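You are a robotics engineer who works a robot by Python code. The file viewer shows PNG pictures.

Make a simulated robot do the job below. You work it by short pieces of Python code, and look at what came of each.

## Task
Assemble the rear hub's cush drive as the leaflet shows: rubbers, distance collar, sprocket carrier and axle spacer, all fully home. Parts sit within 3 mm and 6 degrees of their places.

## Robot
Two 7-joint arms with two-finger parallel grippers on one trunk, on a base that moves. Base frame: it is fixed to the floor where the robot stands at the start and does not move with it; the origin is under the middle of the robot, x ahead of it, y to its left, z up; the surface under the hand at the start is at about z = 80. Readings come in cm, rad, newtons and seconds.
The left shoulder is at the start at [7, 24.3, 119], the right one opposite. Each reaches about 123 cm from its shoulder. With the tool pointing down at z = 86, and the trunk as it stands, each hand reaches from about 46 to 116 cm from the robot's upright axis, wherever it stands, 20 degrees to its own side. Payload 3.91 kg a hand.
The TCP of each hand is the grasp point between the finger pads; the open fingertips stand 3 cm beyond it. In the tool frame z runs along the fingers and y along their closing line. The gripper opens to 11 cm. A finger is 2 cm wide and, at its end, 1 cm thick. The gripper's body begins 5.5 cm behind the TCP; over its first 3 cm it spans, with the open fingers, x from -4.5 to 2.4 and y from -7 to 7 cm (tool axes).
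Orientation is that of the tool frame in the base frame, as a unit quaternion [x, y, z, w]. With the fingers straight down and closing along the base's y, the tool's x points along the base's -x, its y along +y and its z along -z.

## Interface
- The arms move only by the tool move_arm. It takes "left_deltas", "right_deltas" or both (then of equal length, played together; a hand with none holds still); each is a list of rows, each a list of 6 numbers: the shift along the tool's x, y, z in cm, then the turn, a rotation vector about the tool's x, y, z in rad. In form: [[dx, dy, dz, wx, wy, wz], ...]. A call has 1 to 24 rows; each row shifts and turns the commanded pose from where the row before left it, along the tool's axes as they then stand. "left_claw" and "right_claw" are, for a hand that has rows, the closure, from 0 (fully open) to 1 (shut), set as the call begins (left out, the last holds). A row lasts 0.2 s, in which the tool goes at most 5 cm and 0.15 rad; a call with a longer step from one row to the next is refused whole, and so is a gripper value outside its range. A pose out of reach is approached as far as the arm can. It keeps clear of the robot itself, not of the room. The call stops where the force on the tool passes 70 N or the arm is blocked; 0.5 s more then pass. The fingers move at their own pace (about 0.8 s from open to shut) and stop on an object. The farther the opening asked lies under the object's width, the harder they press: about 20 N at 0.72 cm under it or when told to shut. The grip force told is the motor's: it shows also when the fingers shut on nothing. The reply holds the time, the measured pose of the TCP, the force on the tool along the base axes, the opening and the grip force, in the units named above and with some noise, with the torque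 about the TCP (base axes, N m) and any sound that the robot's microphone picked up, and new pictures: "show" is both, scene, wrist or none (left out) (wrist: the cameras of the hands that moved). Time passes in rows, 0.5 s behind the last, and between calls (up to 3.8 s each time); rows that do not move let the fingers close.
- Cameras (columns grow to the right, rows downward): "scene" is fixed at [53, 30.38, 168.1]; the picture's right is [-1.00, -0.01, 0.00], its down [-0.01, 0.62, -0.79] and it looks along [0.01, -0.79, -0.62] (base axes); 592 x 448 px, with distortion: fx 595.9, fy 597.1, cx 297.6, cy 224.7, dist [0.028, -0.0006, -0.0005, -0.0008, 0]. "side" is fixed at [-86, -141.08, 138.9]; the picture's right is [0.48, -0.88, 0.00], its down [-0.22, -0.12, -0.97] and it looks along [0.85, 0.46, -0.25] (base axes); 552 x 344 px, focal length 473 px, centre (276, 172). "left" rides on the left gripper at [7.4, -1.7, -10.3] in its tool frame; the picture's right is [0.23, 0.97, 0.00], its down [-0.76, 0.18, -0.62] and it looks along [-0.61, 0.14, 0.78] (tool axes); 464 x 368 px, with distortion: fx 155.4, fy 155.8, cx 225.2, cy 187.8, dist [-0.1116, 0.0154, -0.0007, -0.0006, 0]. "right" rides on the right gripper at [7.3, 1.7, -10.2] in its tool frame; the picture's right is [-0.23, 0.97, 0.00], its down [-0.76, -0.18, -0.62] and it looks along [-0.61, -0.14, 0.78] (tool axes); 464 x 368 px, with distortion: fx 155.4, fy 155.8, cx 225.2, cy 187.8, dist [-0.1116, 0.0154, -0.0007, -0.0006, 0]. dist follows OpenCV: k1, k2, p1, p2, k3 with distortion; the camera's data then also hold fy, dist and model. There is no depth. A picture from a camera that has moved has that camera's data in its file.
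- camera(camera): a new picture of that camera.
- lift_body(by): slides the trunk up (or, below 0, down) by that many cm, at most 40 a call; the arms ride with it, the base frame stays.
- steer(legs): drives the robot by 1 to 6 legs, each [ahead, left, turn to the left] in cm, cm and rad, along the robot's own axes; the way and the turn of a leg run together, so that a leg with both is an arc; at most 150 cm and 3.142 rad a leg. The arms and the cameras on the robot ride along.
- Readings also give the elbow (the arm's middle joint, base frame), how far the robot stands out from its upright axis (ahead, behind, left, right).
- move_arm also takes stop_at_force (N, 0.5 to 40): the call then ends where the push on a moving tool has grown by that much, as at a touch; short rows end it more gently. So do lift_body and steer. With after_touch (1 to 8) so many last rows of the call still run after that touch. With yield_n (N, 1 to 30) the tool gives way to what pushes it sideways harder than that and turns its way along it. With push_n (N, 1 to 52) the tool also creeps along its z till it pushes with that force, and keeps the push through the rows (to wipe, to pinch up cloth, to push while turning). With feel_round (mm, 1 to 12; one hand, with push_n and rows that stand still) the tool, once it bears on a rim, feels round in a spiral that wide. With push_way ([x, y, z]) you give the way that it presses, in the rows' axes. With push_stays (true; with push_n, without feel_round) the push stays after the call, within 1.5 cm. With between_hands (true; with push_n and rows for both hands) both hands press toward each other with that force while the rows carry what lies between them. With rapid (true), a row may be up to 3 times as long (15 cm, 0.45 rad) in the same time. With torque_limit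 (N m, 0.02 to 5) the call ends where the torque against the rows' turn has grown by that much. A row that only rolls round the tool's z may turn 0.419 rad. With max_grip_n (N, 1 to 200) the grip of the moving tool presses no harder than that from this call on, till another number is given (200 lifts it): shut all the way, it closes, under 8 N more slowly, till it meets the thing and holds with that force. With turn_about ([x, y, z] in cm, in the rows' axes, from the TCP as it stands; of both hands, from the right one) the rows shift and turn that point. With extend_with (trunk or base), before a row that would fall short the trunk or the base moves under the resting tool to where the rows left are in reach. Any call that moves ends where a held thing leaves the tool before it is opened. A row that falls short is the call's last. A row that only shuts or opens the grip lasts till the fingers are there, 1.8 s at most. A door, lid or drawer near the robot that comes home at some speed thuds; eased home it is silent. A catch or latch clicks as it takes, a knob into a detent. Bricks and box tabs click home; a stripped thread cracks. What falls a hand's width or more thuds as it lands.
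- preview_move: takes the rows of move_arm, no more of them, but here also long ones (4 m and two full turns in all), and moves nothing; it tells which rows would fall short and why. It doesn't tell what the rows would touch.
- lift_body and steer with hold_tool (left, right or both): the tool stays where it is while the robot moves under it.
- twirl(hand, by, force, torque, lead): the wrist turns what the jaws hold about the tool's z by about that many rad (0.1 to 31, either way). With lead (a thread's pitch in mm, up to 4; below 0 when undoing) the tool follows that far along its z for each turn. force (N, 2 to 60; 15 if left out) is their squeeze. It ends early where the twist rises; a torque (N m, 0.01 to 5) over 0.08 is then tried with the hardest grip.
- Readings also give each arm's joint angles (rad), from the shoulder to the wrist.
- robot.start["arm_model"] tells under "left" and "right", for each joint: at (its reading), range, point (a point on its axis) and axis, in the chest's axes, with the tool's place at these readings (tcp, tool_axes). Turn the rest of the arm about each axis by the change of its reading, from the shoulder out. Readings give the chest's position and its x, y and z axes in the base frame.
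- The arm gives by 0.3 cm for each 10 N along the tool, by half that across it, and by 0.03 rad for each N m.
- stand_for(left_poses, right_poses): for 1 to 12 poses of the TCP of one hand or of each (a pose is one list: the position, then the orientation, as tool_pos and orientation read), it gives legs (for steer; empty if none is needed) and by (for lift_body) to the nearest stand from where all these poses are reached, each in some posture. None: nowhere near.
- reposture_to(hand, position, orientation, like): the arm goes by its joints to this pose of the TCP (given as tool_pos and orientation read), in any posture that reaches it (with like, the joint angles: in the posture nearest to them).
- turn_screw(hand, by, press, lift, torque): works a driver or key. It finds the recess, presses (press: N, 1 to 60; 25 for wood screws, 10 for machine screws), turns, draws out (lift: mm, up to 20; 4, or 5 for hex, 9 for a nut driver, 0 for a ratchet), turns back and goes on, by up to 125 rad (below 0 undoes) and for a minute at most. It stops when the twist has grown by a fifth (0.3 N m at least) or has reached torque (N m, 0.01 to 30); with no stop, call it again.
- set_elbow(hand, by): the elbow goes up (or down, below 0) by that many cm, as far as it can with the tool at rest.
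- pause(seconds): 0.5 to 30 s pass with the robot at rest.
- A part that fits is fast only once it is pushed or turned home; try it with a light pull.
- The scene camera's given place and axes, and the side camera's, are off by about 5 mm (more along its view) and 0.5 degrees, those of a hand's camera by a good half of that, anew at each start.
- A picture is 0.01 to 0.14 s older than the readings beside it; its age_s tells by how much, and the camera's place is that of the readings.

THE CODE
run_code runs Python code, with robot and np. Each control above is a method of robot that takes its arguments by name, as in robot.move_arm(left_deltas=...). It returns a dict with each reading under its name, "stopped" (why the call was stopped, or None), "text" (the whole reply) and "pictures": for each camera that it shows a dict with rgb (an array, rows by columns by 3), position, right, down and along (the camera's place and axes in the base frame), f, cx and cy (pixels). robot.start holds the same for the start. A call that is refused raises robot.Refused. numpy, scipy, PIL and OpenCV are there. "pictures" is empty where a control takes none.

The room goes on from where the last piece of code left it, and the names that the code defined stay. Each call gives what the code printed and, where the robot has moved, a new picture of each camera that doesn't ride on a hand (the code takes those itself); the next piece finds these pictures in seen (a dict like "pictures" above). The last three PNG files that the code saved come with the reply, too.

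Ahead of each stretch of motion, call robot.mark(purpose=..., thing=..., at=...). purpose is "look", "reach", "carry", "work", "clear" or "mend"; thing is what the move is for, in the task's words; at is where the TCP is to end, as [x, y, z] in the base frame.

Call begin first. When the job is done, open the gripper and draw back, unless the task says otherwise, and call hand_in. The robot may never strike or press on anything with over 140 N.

Request:
begin()

```text
The code runs in /workdir/runs/start0.
t: 0.0
left_tool_pos: [85.63, -7.16, 120.51]
left_orientation: [0.0, 1.0, 0.001, 0.0]
left_contact_force: [-0.3, 0.0, 0.2]
left_wrist_torque: [-0.01, 0.01, -0.02]
left_finger_gap: 10.97
left_gripper_force: 0.0
left_joint angles: [1.689, 0.26, -1.335, 1.344, -1.52, 1.848, -2.035]
left_elbow: [59.8, 34.33, 125.98]
right_tool_pos: [51.51, -73.64, 120.93]
right_orientation: [0.0, 1.0, 0.0, 0.0]
right_contact_force: [-0.3, 0.1, -0.1]
right_wrist_torque: [-0.01, -0.02, 0.0]
right_finger_gap: 11.02
right_gripper_force: 0.1
right_joint angles: [-1.098, 1.482, 1.566, 1.845, 1.656, -2.023, 0.202]
right_elbow: [5.9, -78.27, 118.58]
trunk travel left (down, up): [-63.5, 30.5]
robot x, y, heading: [0.0, 0.07, 0.0]
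stands out: [91.6, 27.0, 43.1, 86.0]
chest position: [0.99, -0.61, 118.82]
chest axes: [[1.0, 0.0, -0.0082], [0.0, 1.0, 0.0049], [0.0082, -0.0049, 1.0]]
at 0 s; pictures: scene, side
```

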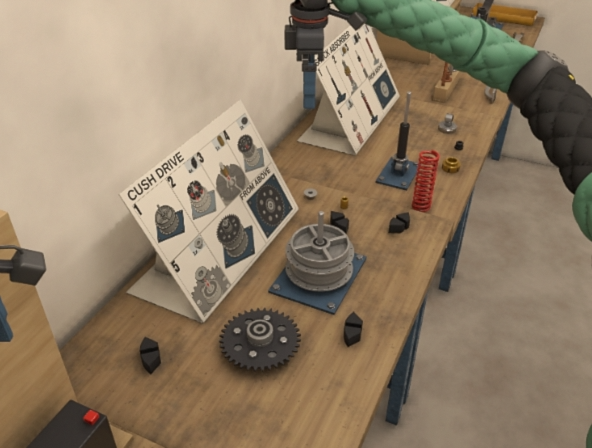

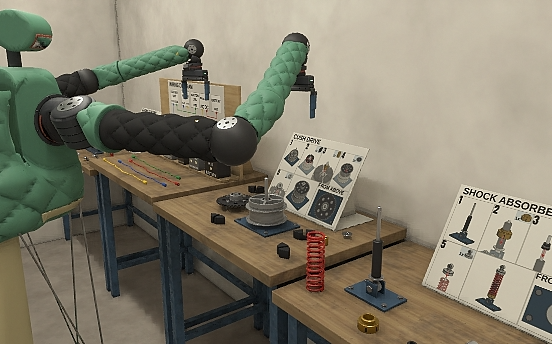

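```python
from PIL import Image
import numpy as np, cv2, json
print(robot.start.keys())
P=robot.start['pictures']
for k,v in P.items(): print(k,{a:b for a,b in v.items() if a!='rgb'})
def save(img,name,box=None,s=1):
    im=Image.fromarray(np.asarray(img).astype(np.uint8))
    if box: im=im.crop(box)
    if s!=1: im=im.resize((int(im.width*s),int(im.height*s)),Image.BICUBIC)
    im.save(name)
save(P['scene']['rgb'],'a.png',(100,80,480,400),3.5)
L=robot.camera(camera='left'); R=robot.camera(camera='right')
print(L['text'])
save(L['pictures']['left']['rgb'],'l.png',None,2.5)
save(R['pictures']['right']['rgb'],'r.png',None,2.5)
print(robot.start['arm_model'])
```

```text
dict_keys(['stopped', 'text', 't', 'left_tool_pos', 'left_orientation', 'left_contact_force', 'left_wrist_torque', 'left_finger_gap', 'left_gripper_force', 'left_joint angles', 'left_elbow', 'right_tool_pos', 'right_orientation', 'right_contact_force', 'right_wrist_torque', 'right_finger_gap', 'right_gripper_force', 'right_joint angles', 'right_elbow', 'trunk travel left (down, up)', 'robot x, y, heading', 'stands out', 'chest position', 'chest axes', 'pictures', 'arm_model'])
scene {'position': array([ 53.  ,  30.38, 168.1 ]), 'right': array([-1.    , -0.0098,  0.    ]), 'down': array([-0.0061,  0.6185, -0.7858]), 'along': array([ 0.0077, -0.7858, -0.6185]), 'f': 595.9, 'cx': 297.6, 'cy': 224.7, 'fy': 597.1, 'dist': array([ 0.028 , -0.0006, -0.0005, -0.0008,  0.    ]), 'model': 'radial', 'age_s': 0.11}
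right {'position': array([ 44.33, -71.82, 131.37]), 'right': array([0.2274, 0.9738, 0.0016]), 'down': array([ 0.7612, -0.1788,  0.6233]), 'along': array([ 0.6073, -0.1406, -0.7819]), 'f': 155.4, 'cx': 225.2, 'cy': 187.8, 'fy': 155.8, 'dist': array([-0.1116,  0.0154, -0.0007, -0.0006,  0.    ]), 'model': 'radial', 'age_s': 0.042}
left {'position': array([ 78.26,  -8.89, 130.7 ]), 'right': array([-0.2282,  0.9736,  0.0021]), 'down': array([0.7616, 0.1772, 0.6235]), 'along': array([ 0.6066,  0.1439, -0.7819]), 'f': 155.4, 'cx': 225.2, 'cy': 187.8, 'fy': 155.8, 'dist': array([-0.1116,  0.0154, -0.0007, -0.0006,  0.    ]), 'model': 'radial', 'age_s': 0.032}
side {'position': array([ -86.  , -141.08,  138.9 ]), 'right': array([ 0.4766, -0.8791,  0.    ]), 'down': array([-0.2208, -0.1197, -0.968 ]), 'along': array([ 0.851 ,  0.4613, -0.2511]), 'f': 472.6, 'cx': 276.0, 'cy': 172.0, 'age_s': 0.076}
taken
{'left': {'at': [1.68965, 0.25918, -1.33588, 1.34443, -1.52088, 1.84778, -2.0354], 'range': [[-1.15192, 2.96706], [-0.40143, 2.56563], [-2.56563, 2.56563], [0.03491, 2.51327], [-2.86234, 2.86234], [-2.00713, 2.00713], [-3.00197, 3.00197]], 'point': [[6.02, 16.17, 0.05], [6.02, 24.83, 0.0], [21.58, 29.0, 1.97], [58.68, 35.24, 7.55], [68.79, 23.26, 12.36], [83.3, -5.84, 22.12], [83.39, -5.88, 16.62]], 'axis': [[0.0, -1.0, 0.0049], [-0.1268, 0.0049, 0.9919], [-0.9588, -0.2569, -0.1213], [0.1825, -0.2297, -0.956], [-0.4273, 0.8572, -0.2875], [0.8935, 0.4489, 0.0105], [-0.016, 0.0085, 0.9998]], 'slides': [False, False, False, False, False, False, False], 'tcp': [83.6, -6.0, 3.12], 'tool_axes': [[-0.9999, -0.001, -0.0159], [-0.0008, 1.0, -0.0085], [0.016, -0.0085, -0.9998]]}, 'right': {'at': [-1.09851, 1.48161, 1.56469, 1.84446, 1.65544, -2.02231, 0.20281], 'range': [[-1.15192, 2.96706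], [-0.40143, 2.56563], [-2.56563, 2.56563], [0.03491, 2.51327], [-2.86234, 2.86234], [-2.00713, 2.00713], [-3.00197, 3.00197]], 'point': [[6.02, -15.0, 0.2], [6.02, -23.67, 0.24], [4.74, -39.83, -0.35], [5.03, -77.86, -0.03], [19.61, -78.55, 7.46], [49.29, -72.24, 22.68], [49.37, -72.3, 17.18]], 'axis': [[0.0, -1.0, 0.0049], [-0.4623, 0.0044, 0.8867], [-0.0791, -0.9962, -0.0363], [-0.4569, 0.0038, 0.8895], [0.8744, 0.1856, 0.4483], [0.2014, -0.9794, 0.0126], [0.0157, -0.0096, -0.9998]], 'slides': [False, False, False, False, False, False, False], 'tcp': [49.59, -72.43, 3.68], 'tool_axes': [[-0.9999, -0.0002, -0.0157], [0.0, 1.0, -0.0097], [0.0157, -0.0096, -0.9998]]}}
at 0 s; pictures: a.png, l.png, r.png
```

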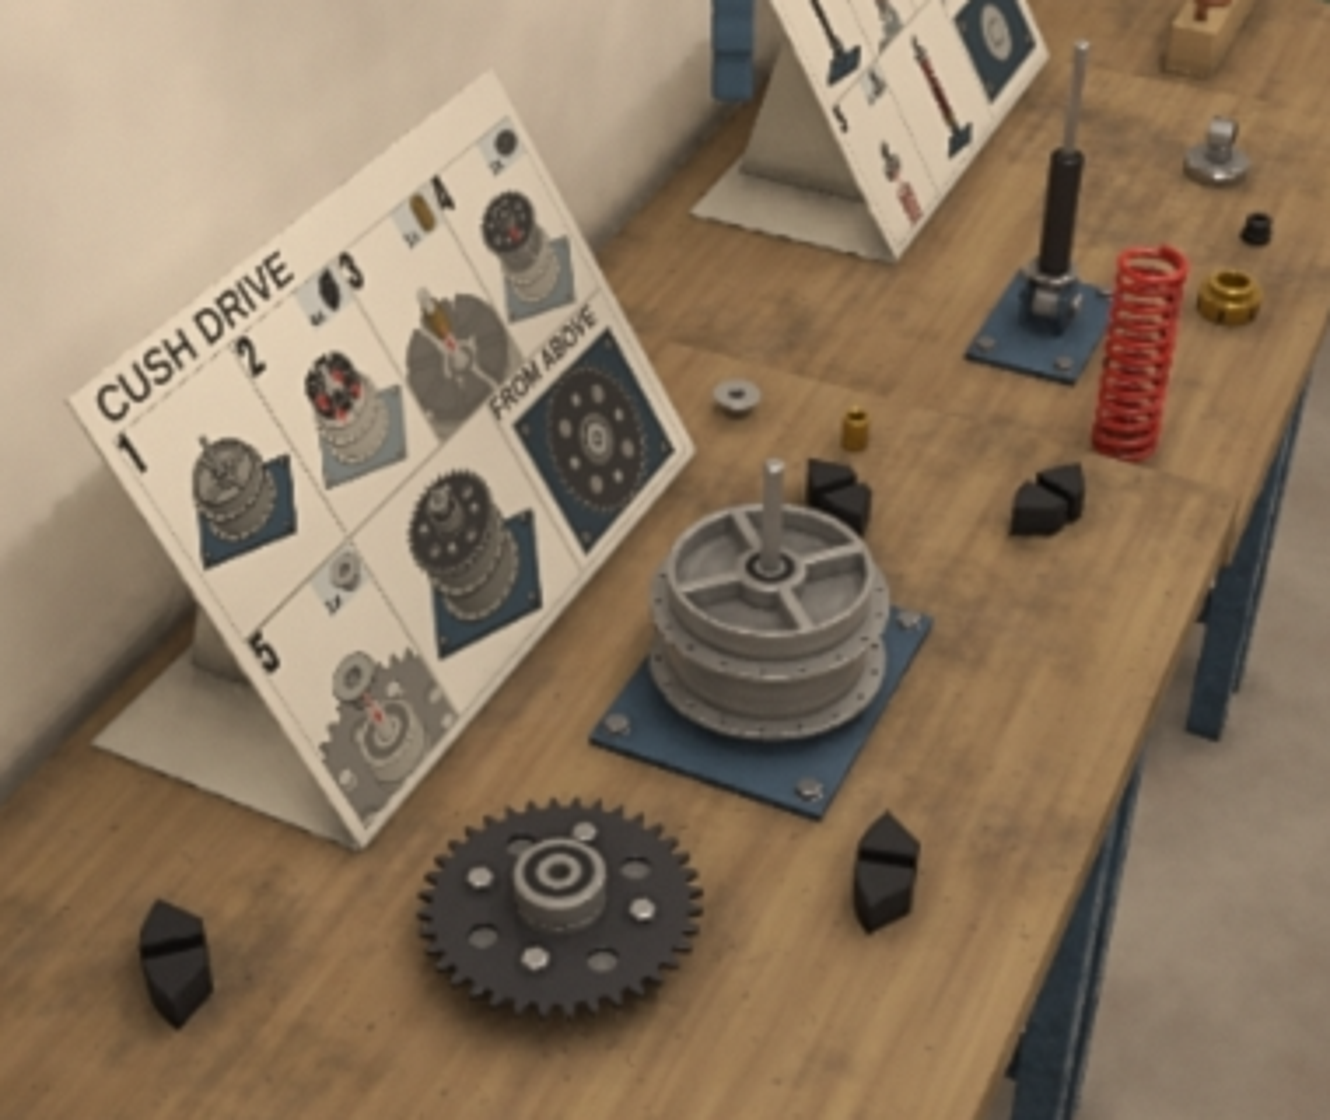

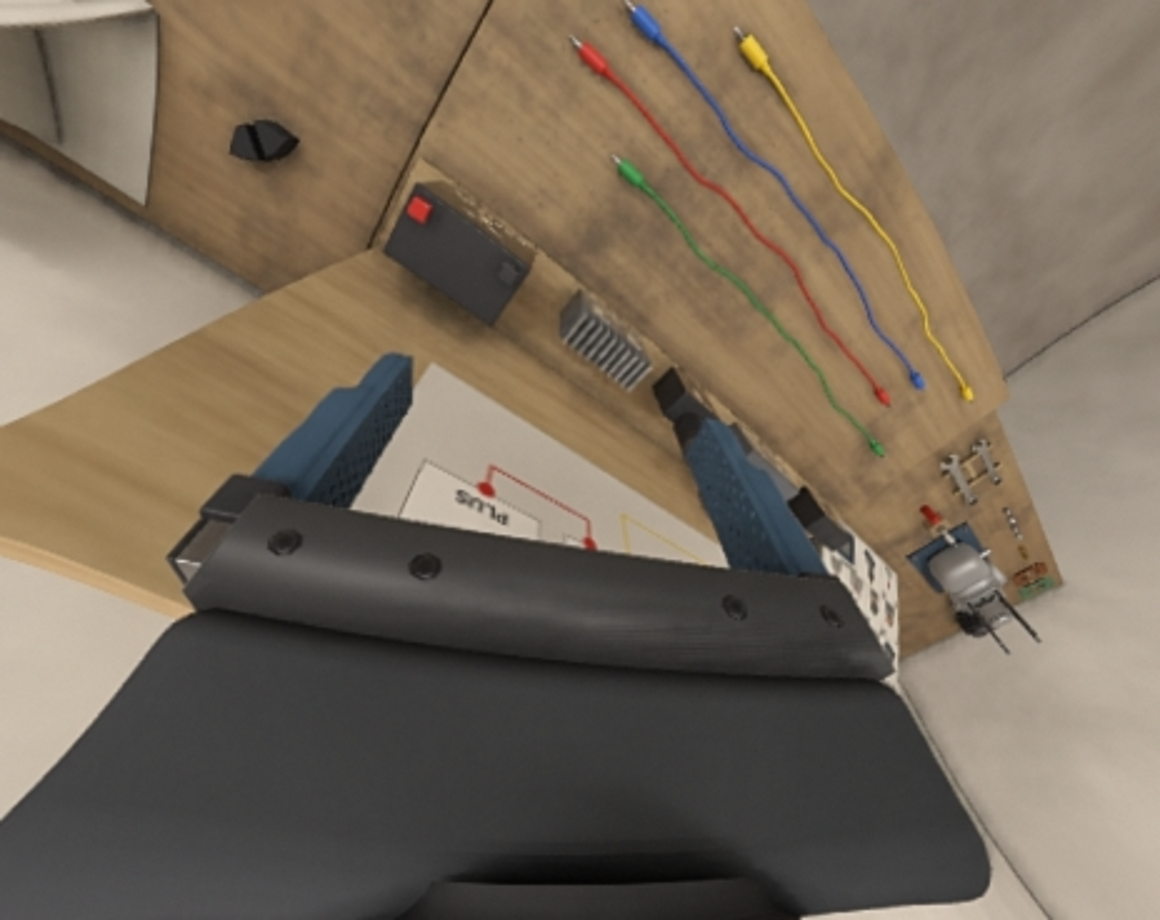

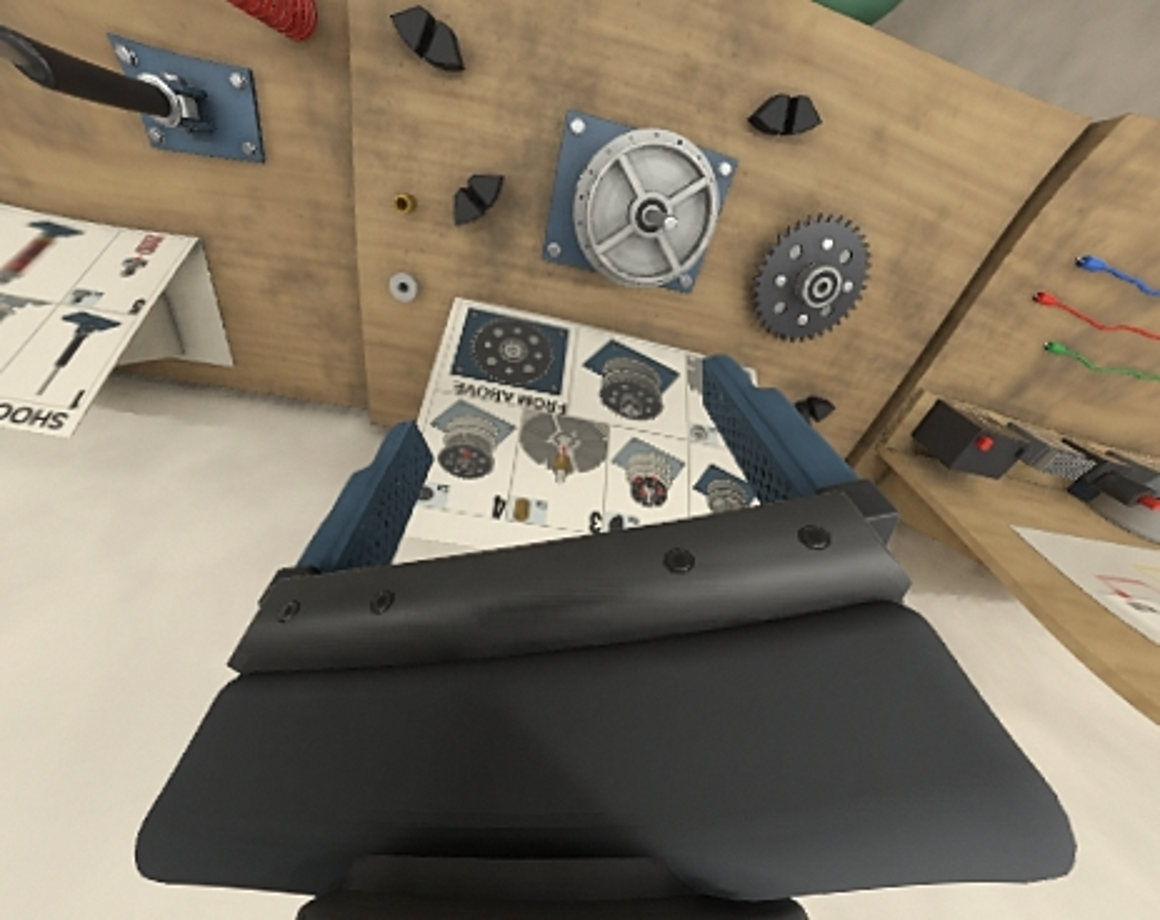

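```python
def grab(cam,n=8):
    ps=[robot.camera(camera=cam)['pictures'][cam] for _ in range(n)]
    p=dict(ps[-1]); p['rgb']=np.mean([q['rgb'].astype(np.float32) for q in ps],0)
    for k in ['position','right','down','along']: p[k]=np.mean([q[k] for q in ps],0)
    return p
S0=grab('scene',12); D0=grab('side',12); R0=grab('right',12); L0=grab('left',12)
def warp(p,quad,W=1400,H=1000):
    M=cv2.getPerspectiveTransform(np.float32([[0,0],[W,0],[W,H],[0,H]]),np.float32(quad))
    return np.clip(cv2.warpPerspective(p['rgb'],M,(W,H),flags=cv2.INTER_CUBIC|cv2.WARP_INVERSE_MAP),0,255)
q=np.array([[68,399],[492,69],[695,450],[362,848]])/3.5+[100,80]
save(warp(S0,q),'a.png')
save(D0['rgb'],'b.png',(200,120,400,270),7)
save(R0['rgb'],'c.png',(140,0,360,220),6)
print(robot.camera(camera='scene').keys())
```

```text
dict_keys(['stopped', 'text', 'taken', 'pictures'])
at 0 s; pictures: a.png, b.png, c.png
```

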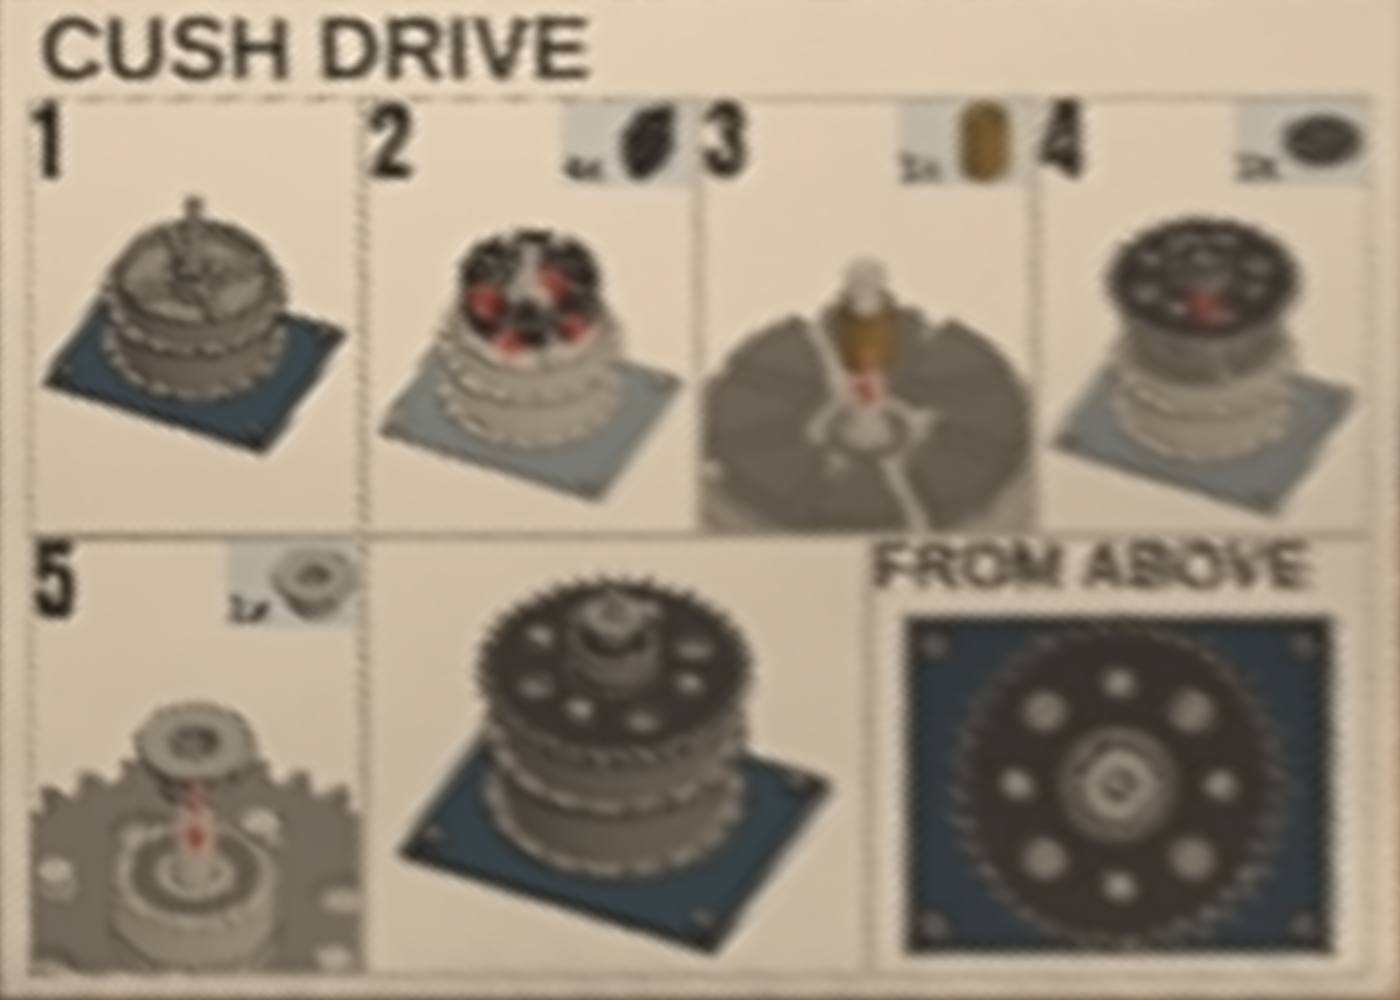

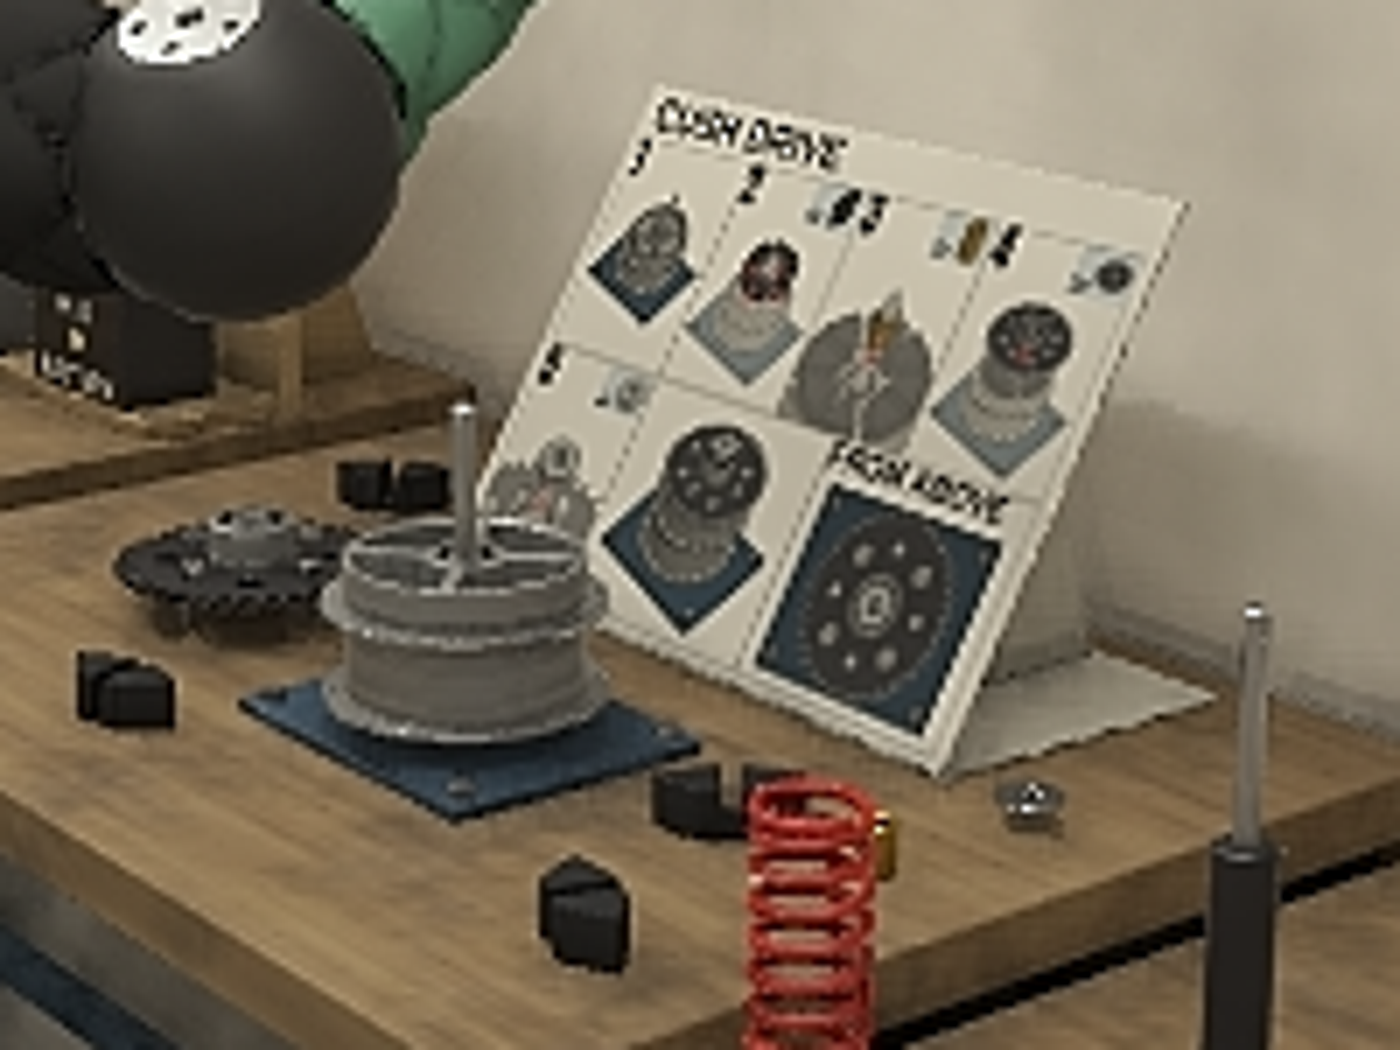

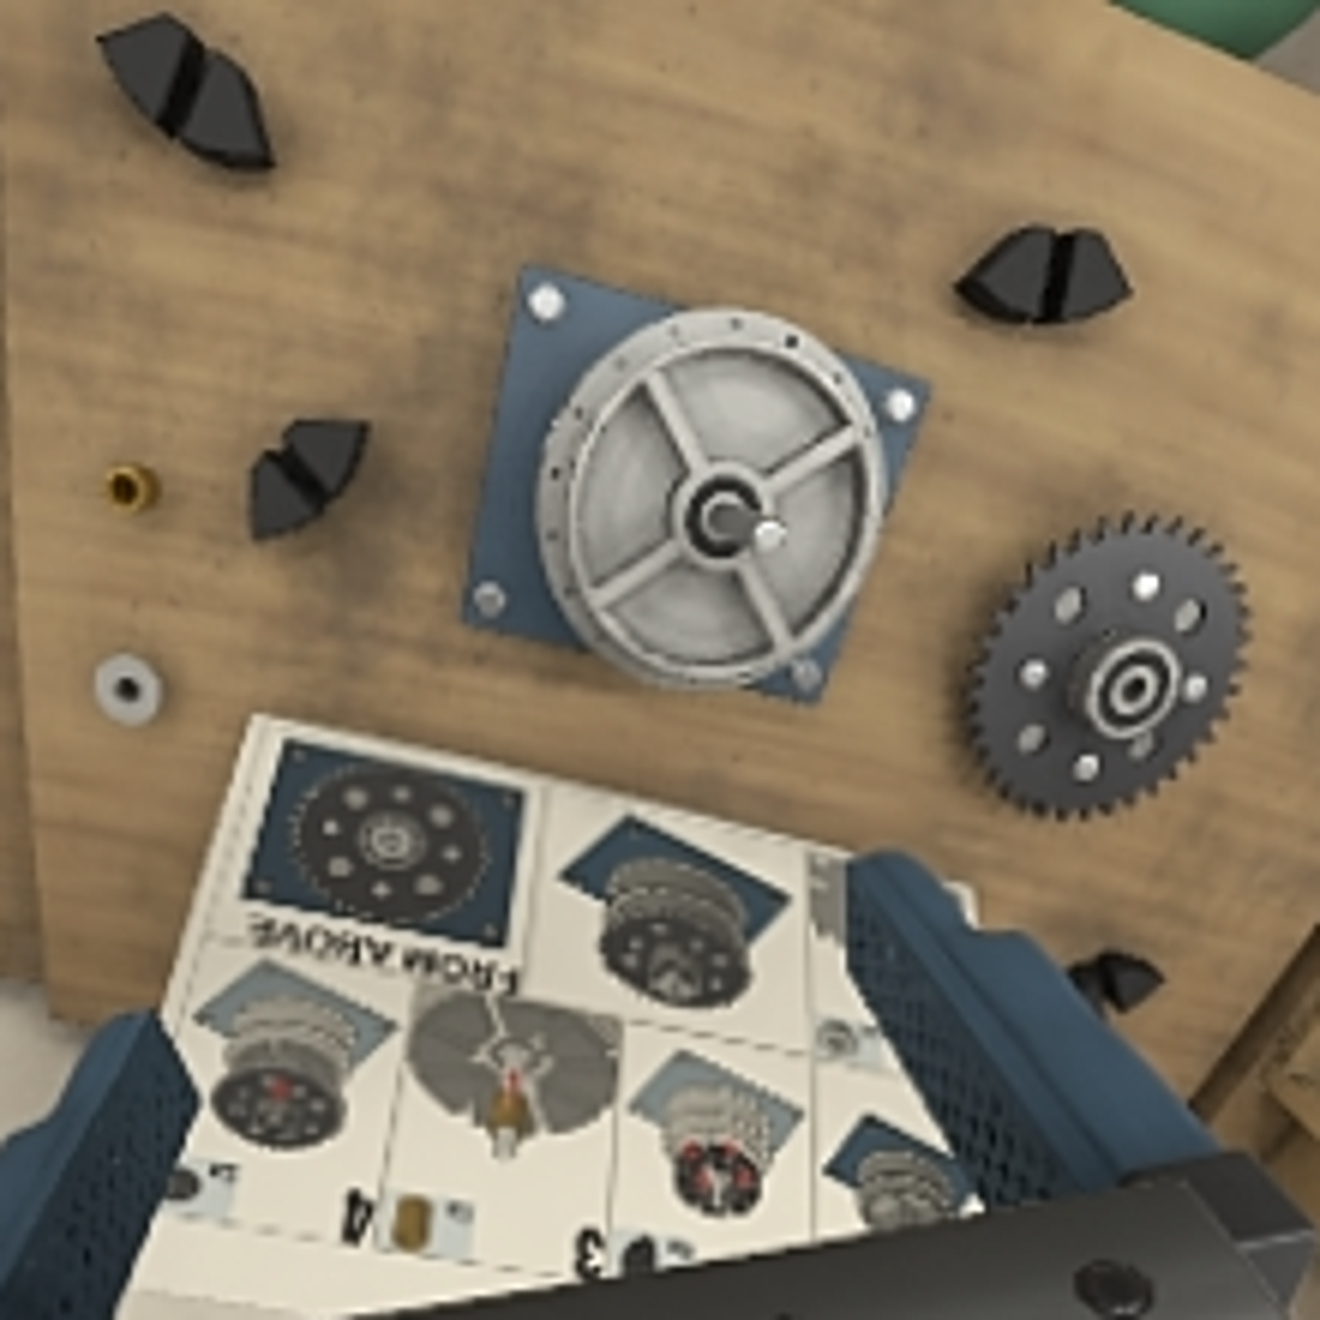

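```python
from scipy.spatial.transform import Rotation as Rot
from scipy.optimize import least_squares
def Kd(p):
    K=np.array([[p['f'],0,p['cx']],[0,p.get('fy',p['f']),p['cy']],[0,0,1.]]); d=np.array(p.get('dist',np.zeros(5)),float)
    return K,d
def Rc(p):
    M=np.array([p['right'],p['down'],p['along']],float); u,s,vt=np.linalg.svd(M); return u@vt
def proj(p,X):
    X=np.atleast_2d(X).astype(float); c=(X-p['position'])@Rc(p).T
    K,d=Kd(p); x=c[:,0]/c[:,2]; y=c[:,1]/c[:,2]; r2=x*x+y*y
    f=1+d[0]*r2+d[1]*r2**2+d[4]*r2**3
    xd=x*f+2*d[2]*x*y+d[3]*(r2+2*x*x); yd=y*f+d[2]*(r2+2*y*y)+2*d[3]*x*y
    return np.stack([K[0,0]*xd+K[0,2],K[1,1]*yd+K[1,2]],1)
def ray(p,uv):
    K,d=Kd(p); uv=np.array(uv,float).reshape(-1,1,2)
    n=cv2.undistortPointsIter(uv,K,d,None,None,(3,100,1e-9)).reshape(-1,2)
    v=np.c_[n,np.ones(len(n))]@Rc(p); return v/np.linalg.norm(v,axis=1,keepdims=True)
def onz(p,uv,z):
    v=ray(p,uv); t=(z-p['position'][2])/v[:,2]; return p['position']+v*t[:,None]
def tri(*obs):
    A=np.zeros((3,3));b=np.zeros(3)
    for p,uv in obs:
        v=ray(p,uv)[0]; M=np.eye(3)-np.outer(v,v); A+=M; b+=M@p['position']
    X=np.linalg.solve(A,b); return X,[np.round(proj(p,X)[0]-uv,1) for p,uv in obs]
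def px(u,v,box,s): return np.array([(u+.5)/s-.5+box[0],(v+.5)/s-.5+box[1]])
s_=lambda u,v:px(u,v,(100,80),3.5); d_=lambda u,v:px(u,v,(200,120),7); r_=lambda u,v:px(u,v,(140,0),6)
np.set_printoptions(precision=2,suppress=True,linewidth=150)
pts={'axletop':(s_(773,466),d_(462,409),r_(768,533)),
'boltA':(s_(908,619),d_(460,784),r_(546,301)),
'boltB':(s_(809,790),d_(274,695),r_(901,403)),
'boltC':(s_(617,722),None,r_(805,673)),
'boltD':(None,d_(668,731),r_(489,598)),
'hubc':(s_(771,568),d_(465,555),r_(724,515)),
'spr top':(s_(560,870),d_(250,520),r_(1133,688)),
'collar top':(s_(856,412),d_(880,817),r_(124,488)),
'spacer top':(s_(737,396),d_(1030,797),r_(128,688)),
'leafl BR':(s_(695,450),d_(938,778),r_(253,714)),
'leafl TL':(s_(68,399),d_(655,85),None),
'leafl TR':(s_(492,69),d_(1188,203),None),
}
for k,v in pts.items():
    print(k,*tri(*[(p,u) for p,u in zip((S0,D0,R0),v) if u is not None]))
    if v[0] is not None and v[2] is not None: print('   S+R',*tri((S0,v[0]),(R0,v[2])))
def ortho(p,c,z,half,s=40):
    n=int(2*half*s); g=(np.arange(n)+.5)/s-half
    # up=+x , left=+y
    X=c[0]-g[:,None]+0*g[None]; Y=c[1]-g[None]+0*g[:,None]
    uv=proj(p,np.stack([X.ravel(),Y.ravel(),np.full(n*n,z)],1)).reshape(n,n,2).astype(np.float32)
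    return np.clip(cv2.remap(p['rgb'].astype(np.float32),uv[...,0],uv[...,1],cv2.INTER_CUBIC),0,255)
save(ortho(R0,(55,-50),80,50,12),'a.png')
save(ortho(S0,(55,-50),80,50,12),'b.png')
```

```text
axletop [ 49.09 -64.12  96.55] [array([1.4, 0.8]), array([ 0.8, -0.3]), array([0.7, 0.6])]
   S+R [ 49.16 -64.28  96.6 ] [array([1.1, 0.2]), array([0. , 1.2])]
boltA [ 40.03 -69.04  81.04] [array([ 1.6, -0.1]), array([0.7, 0.1]), array([1. , 0.8])]
   S+R [ 40.06 -69.24  80.85] [array([ 1.3, -0. ]), array([0.2, 1.3])]
boltB [ 46.86 -54.17  80.75] [array([1.3, 0.6]), array([ 0.4, -0.2]), array([0.1, 0.6])]
   S+R [ 46.91 -54.24  80.83] [array([1. , 0.1]), array([-0. ,  0.9])]
boltC [ 58.16 -59.58  80.9 ] [array([1.2, 0.3]), array([-0. ,  0.9])]
   S+R [ 58.16 -59.58  80.9 ] [array([1.2, 0.3]), array([-0. ,  0.9])]
boltD [ 50.94 -74.4   81.04] [array([ 0.4, -0. ]), array([ 0.3, -0.3])]
hubc [ 49.07 -64.17  89.06] [array([1.2, 0.5]), array([ 0.6, -0.1]), array([0.5, 0.5])]
   S+R [ 49.13 -64.3   89.05] [array([0.9, 0.1]), array([0. , 0.8])]
spr top [ 60.51 -44.09  84.87] [array([1.2, 1.3]), array([ 0.8, -0.3]), array([0.4, 0. ])]
   S+R [ 60.6  -44.27  84.96] [array([0.7, 0.2]), array([-0.1,  0.5])]
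collar top [ 42.32 -89.2   82.59] [array([1.5, 0.1]), array([ 0.6, -0.2]), array([0.9, 0.9])]
   S+R [ 42.35 -89.43  82.44] [array([1.3, 0. ]), array([0.4, 1.3])]
spacer top [ 50.7  -93.25  81.25] [array([ 1.3, -0.5]), array([0.7, 0.1]), array([1.3, 0.5])]
   S+R [ 50.78 -93.95  80.52] [array([0.9, 0.2]), array([0.2, 0.8])]
leafl BR [ 53.69 -87.72  80.25] [array([1.3, 0.2]), array([ 1.2, -0.3]), array([1.1, 0.1])]
   S+R [ 53.83 -88.23  79.87] [array([0.7, 0.2]), array([0.1, 0.6])]
leafl TL [ 85.53 -56.2  106.48] [array([0.5, 1.1]), array([ 0.3, -0.4])]
leafl TR [ 67.28 -93.99 106.35] [array([0. , 0.1]), array([ 0., -0.])]
at 0 s; pictures: a.png, b.png
```

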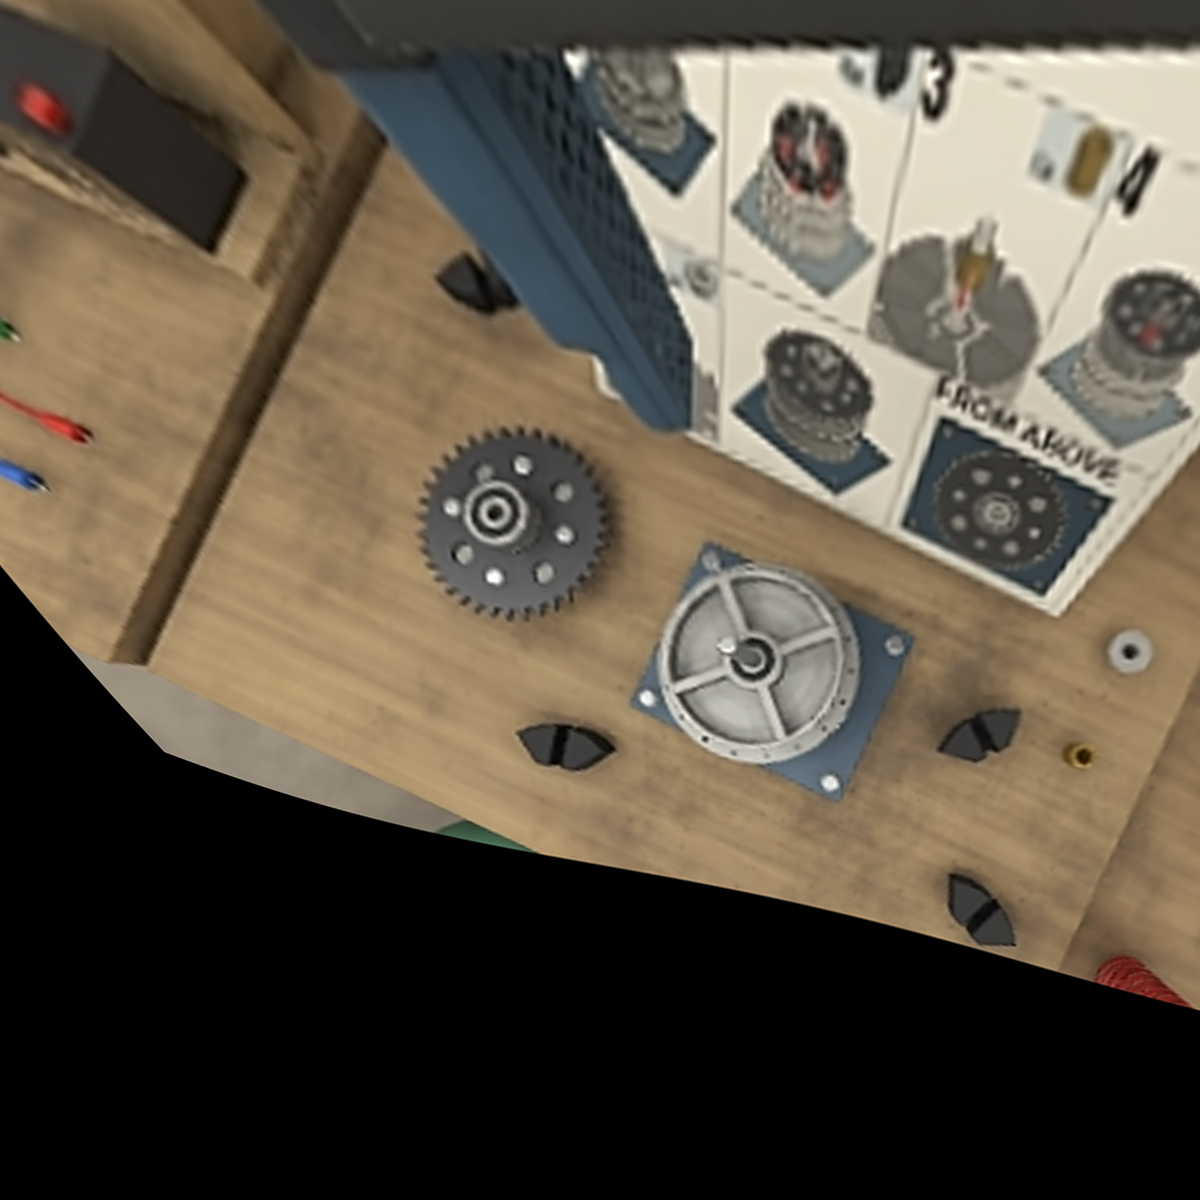

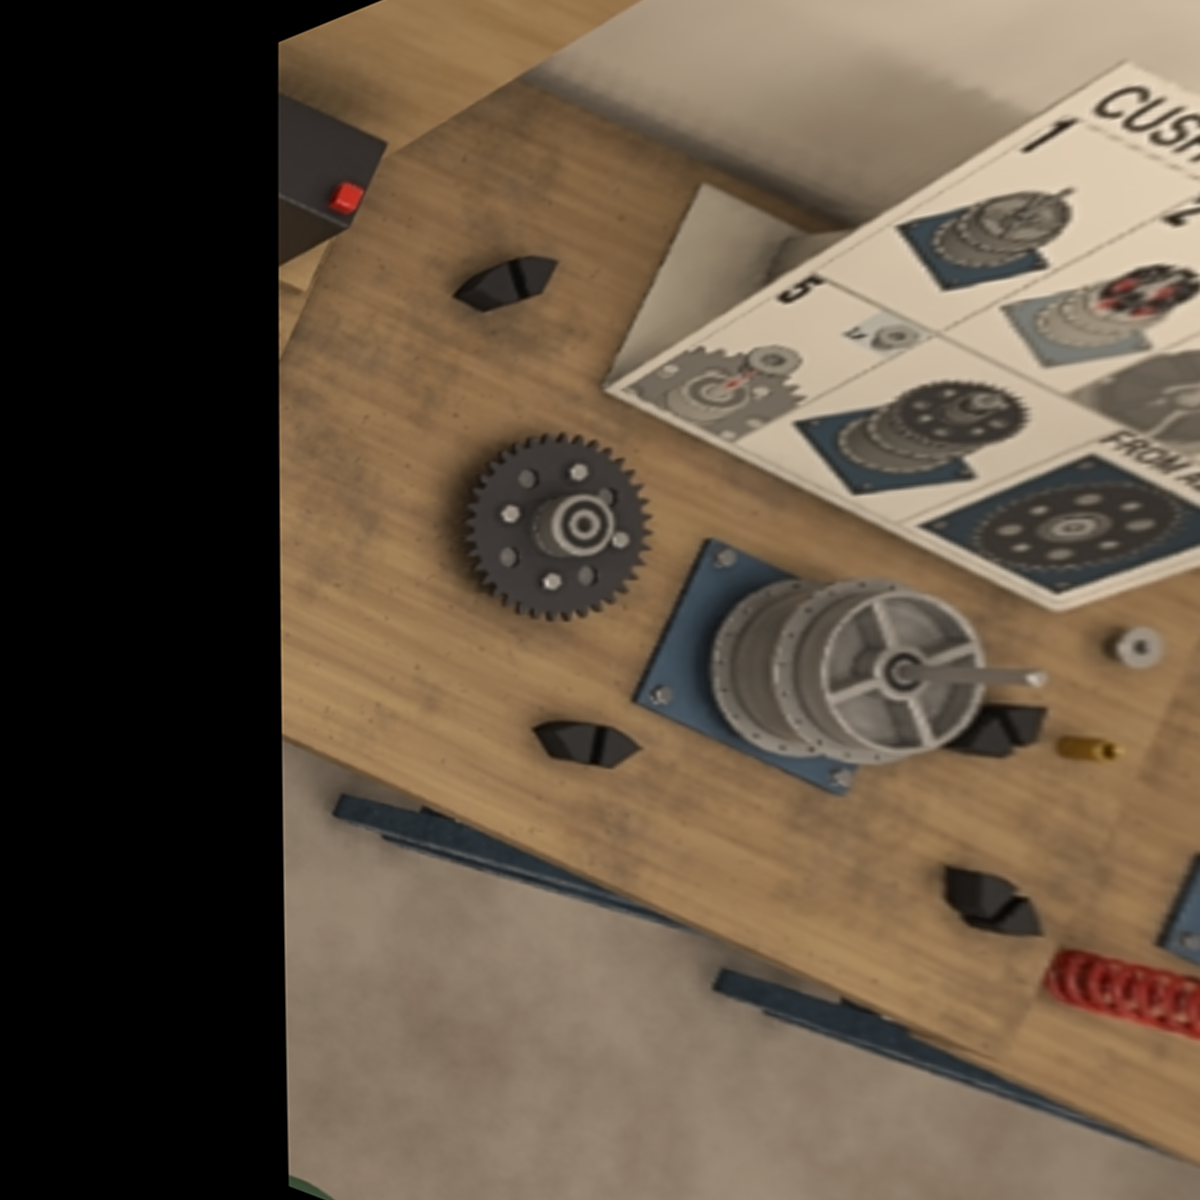

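```python
def gam(a,g=0.55): return 255*(np.clip(a,0,255)/255)**g
def grid(img,half,s,step=1):
    img=np.ascontiguousarray(img.astype(np.uint8)); n=img.shape[0]
    for a in np.arange(-np.floor(half),half,step):
        for b in np.arange(-np.floor(half),half,step):
            cv2.circle(img,(int((a+half)*s),int((b+half)*s)),3 if a==0 and b==0 else 1,(255,0,0),-1)
    return img
rub={'A':(43,-47.7),'B':(44,-81),'C':(30.2,-81),'D':(80.3,-40.7)}
rows=[]
for p,pd in ((R0,L0),(S0,S0)):
    rows.append(np.hstack([grid(gam(ortho(pd if k=='D' else p,c,82.4,5,40)),5,40) for k,c in rub.items()]))
save(np.vstack(rows),'a.png')
save(np.hstack([grid(ortho(p,(49.1,-64.25),89,9,44),9,44) for p in (R0,S0)]),'b.png')
save(gam(D0['rgb'],0.6),'c.png',(205,178,360,265),10)
```

```text
at 0 s; pictures: a.png, b.png, c.png
```

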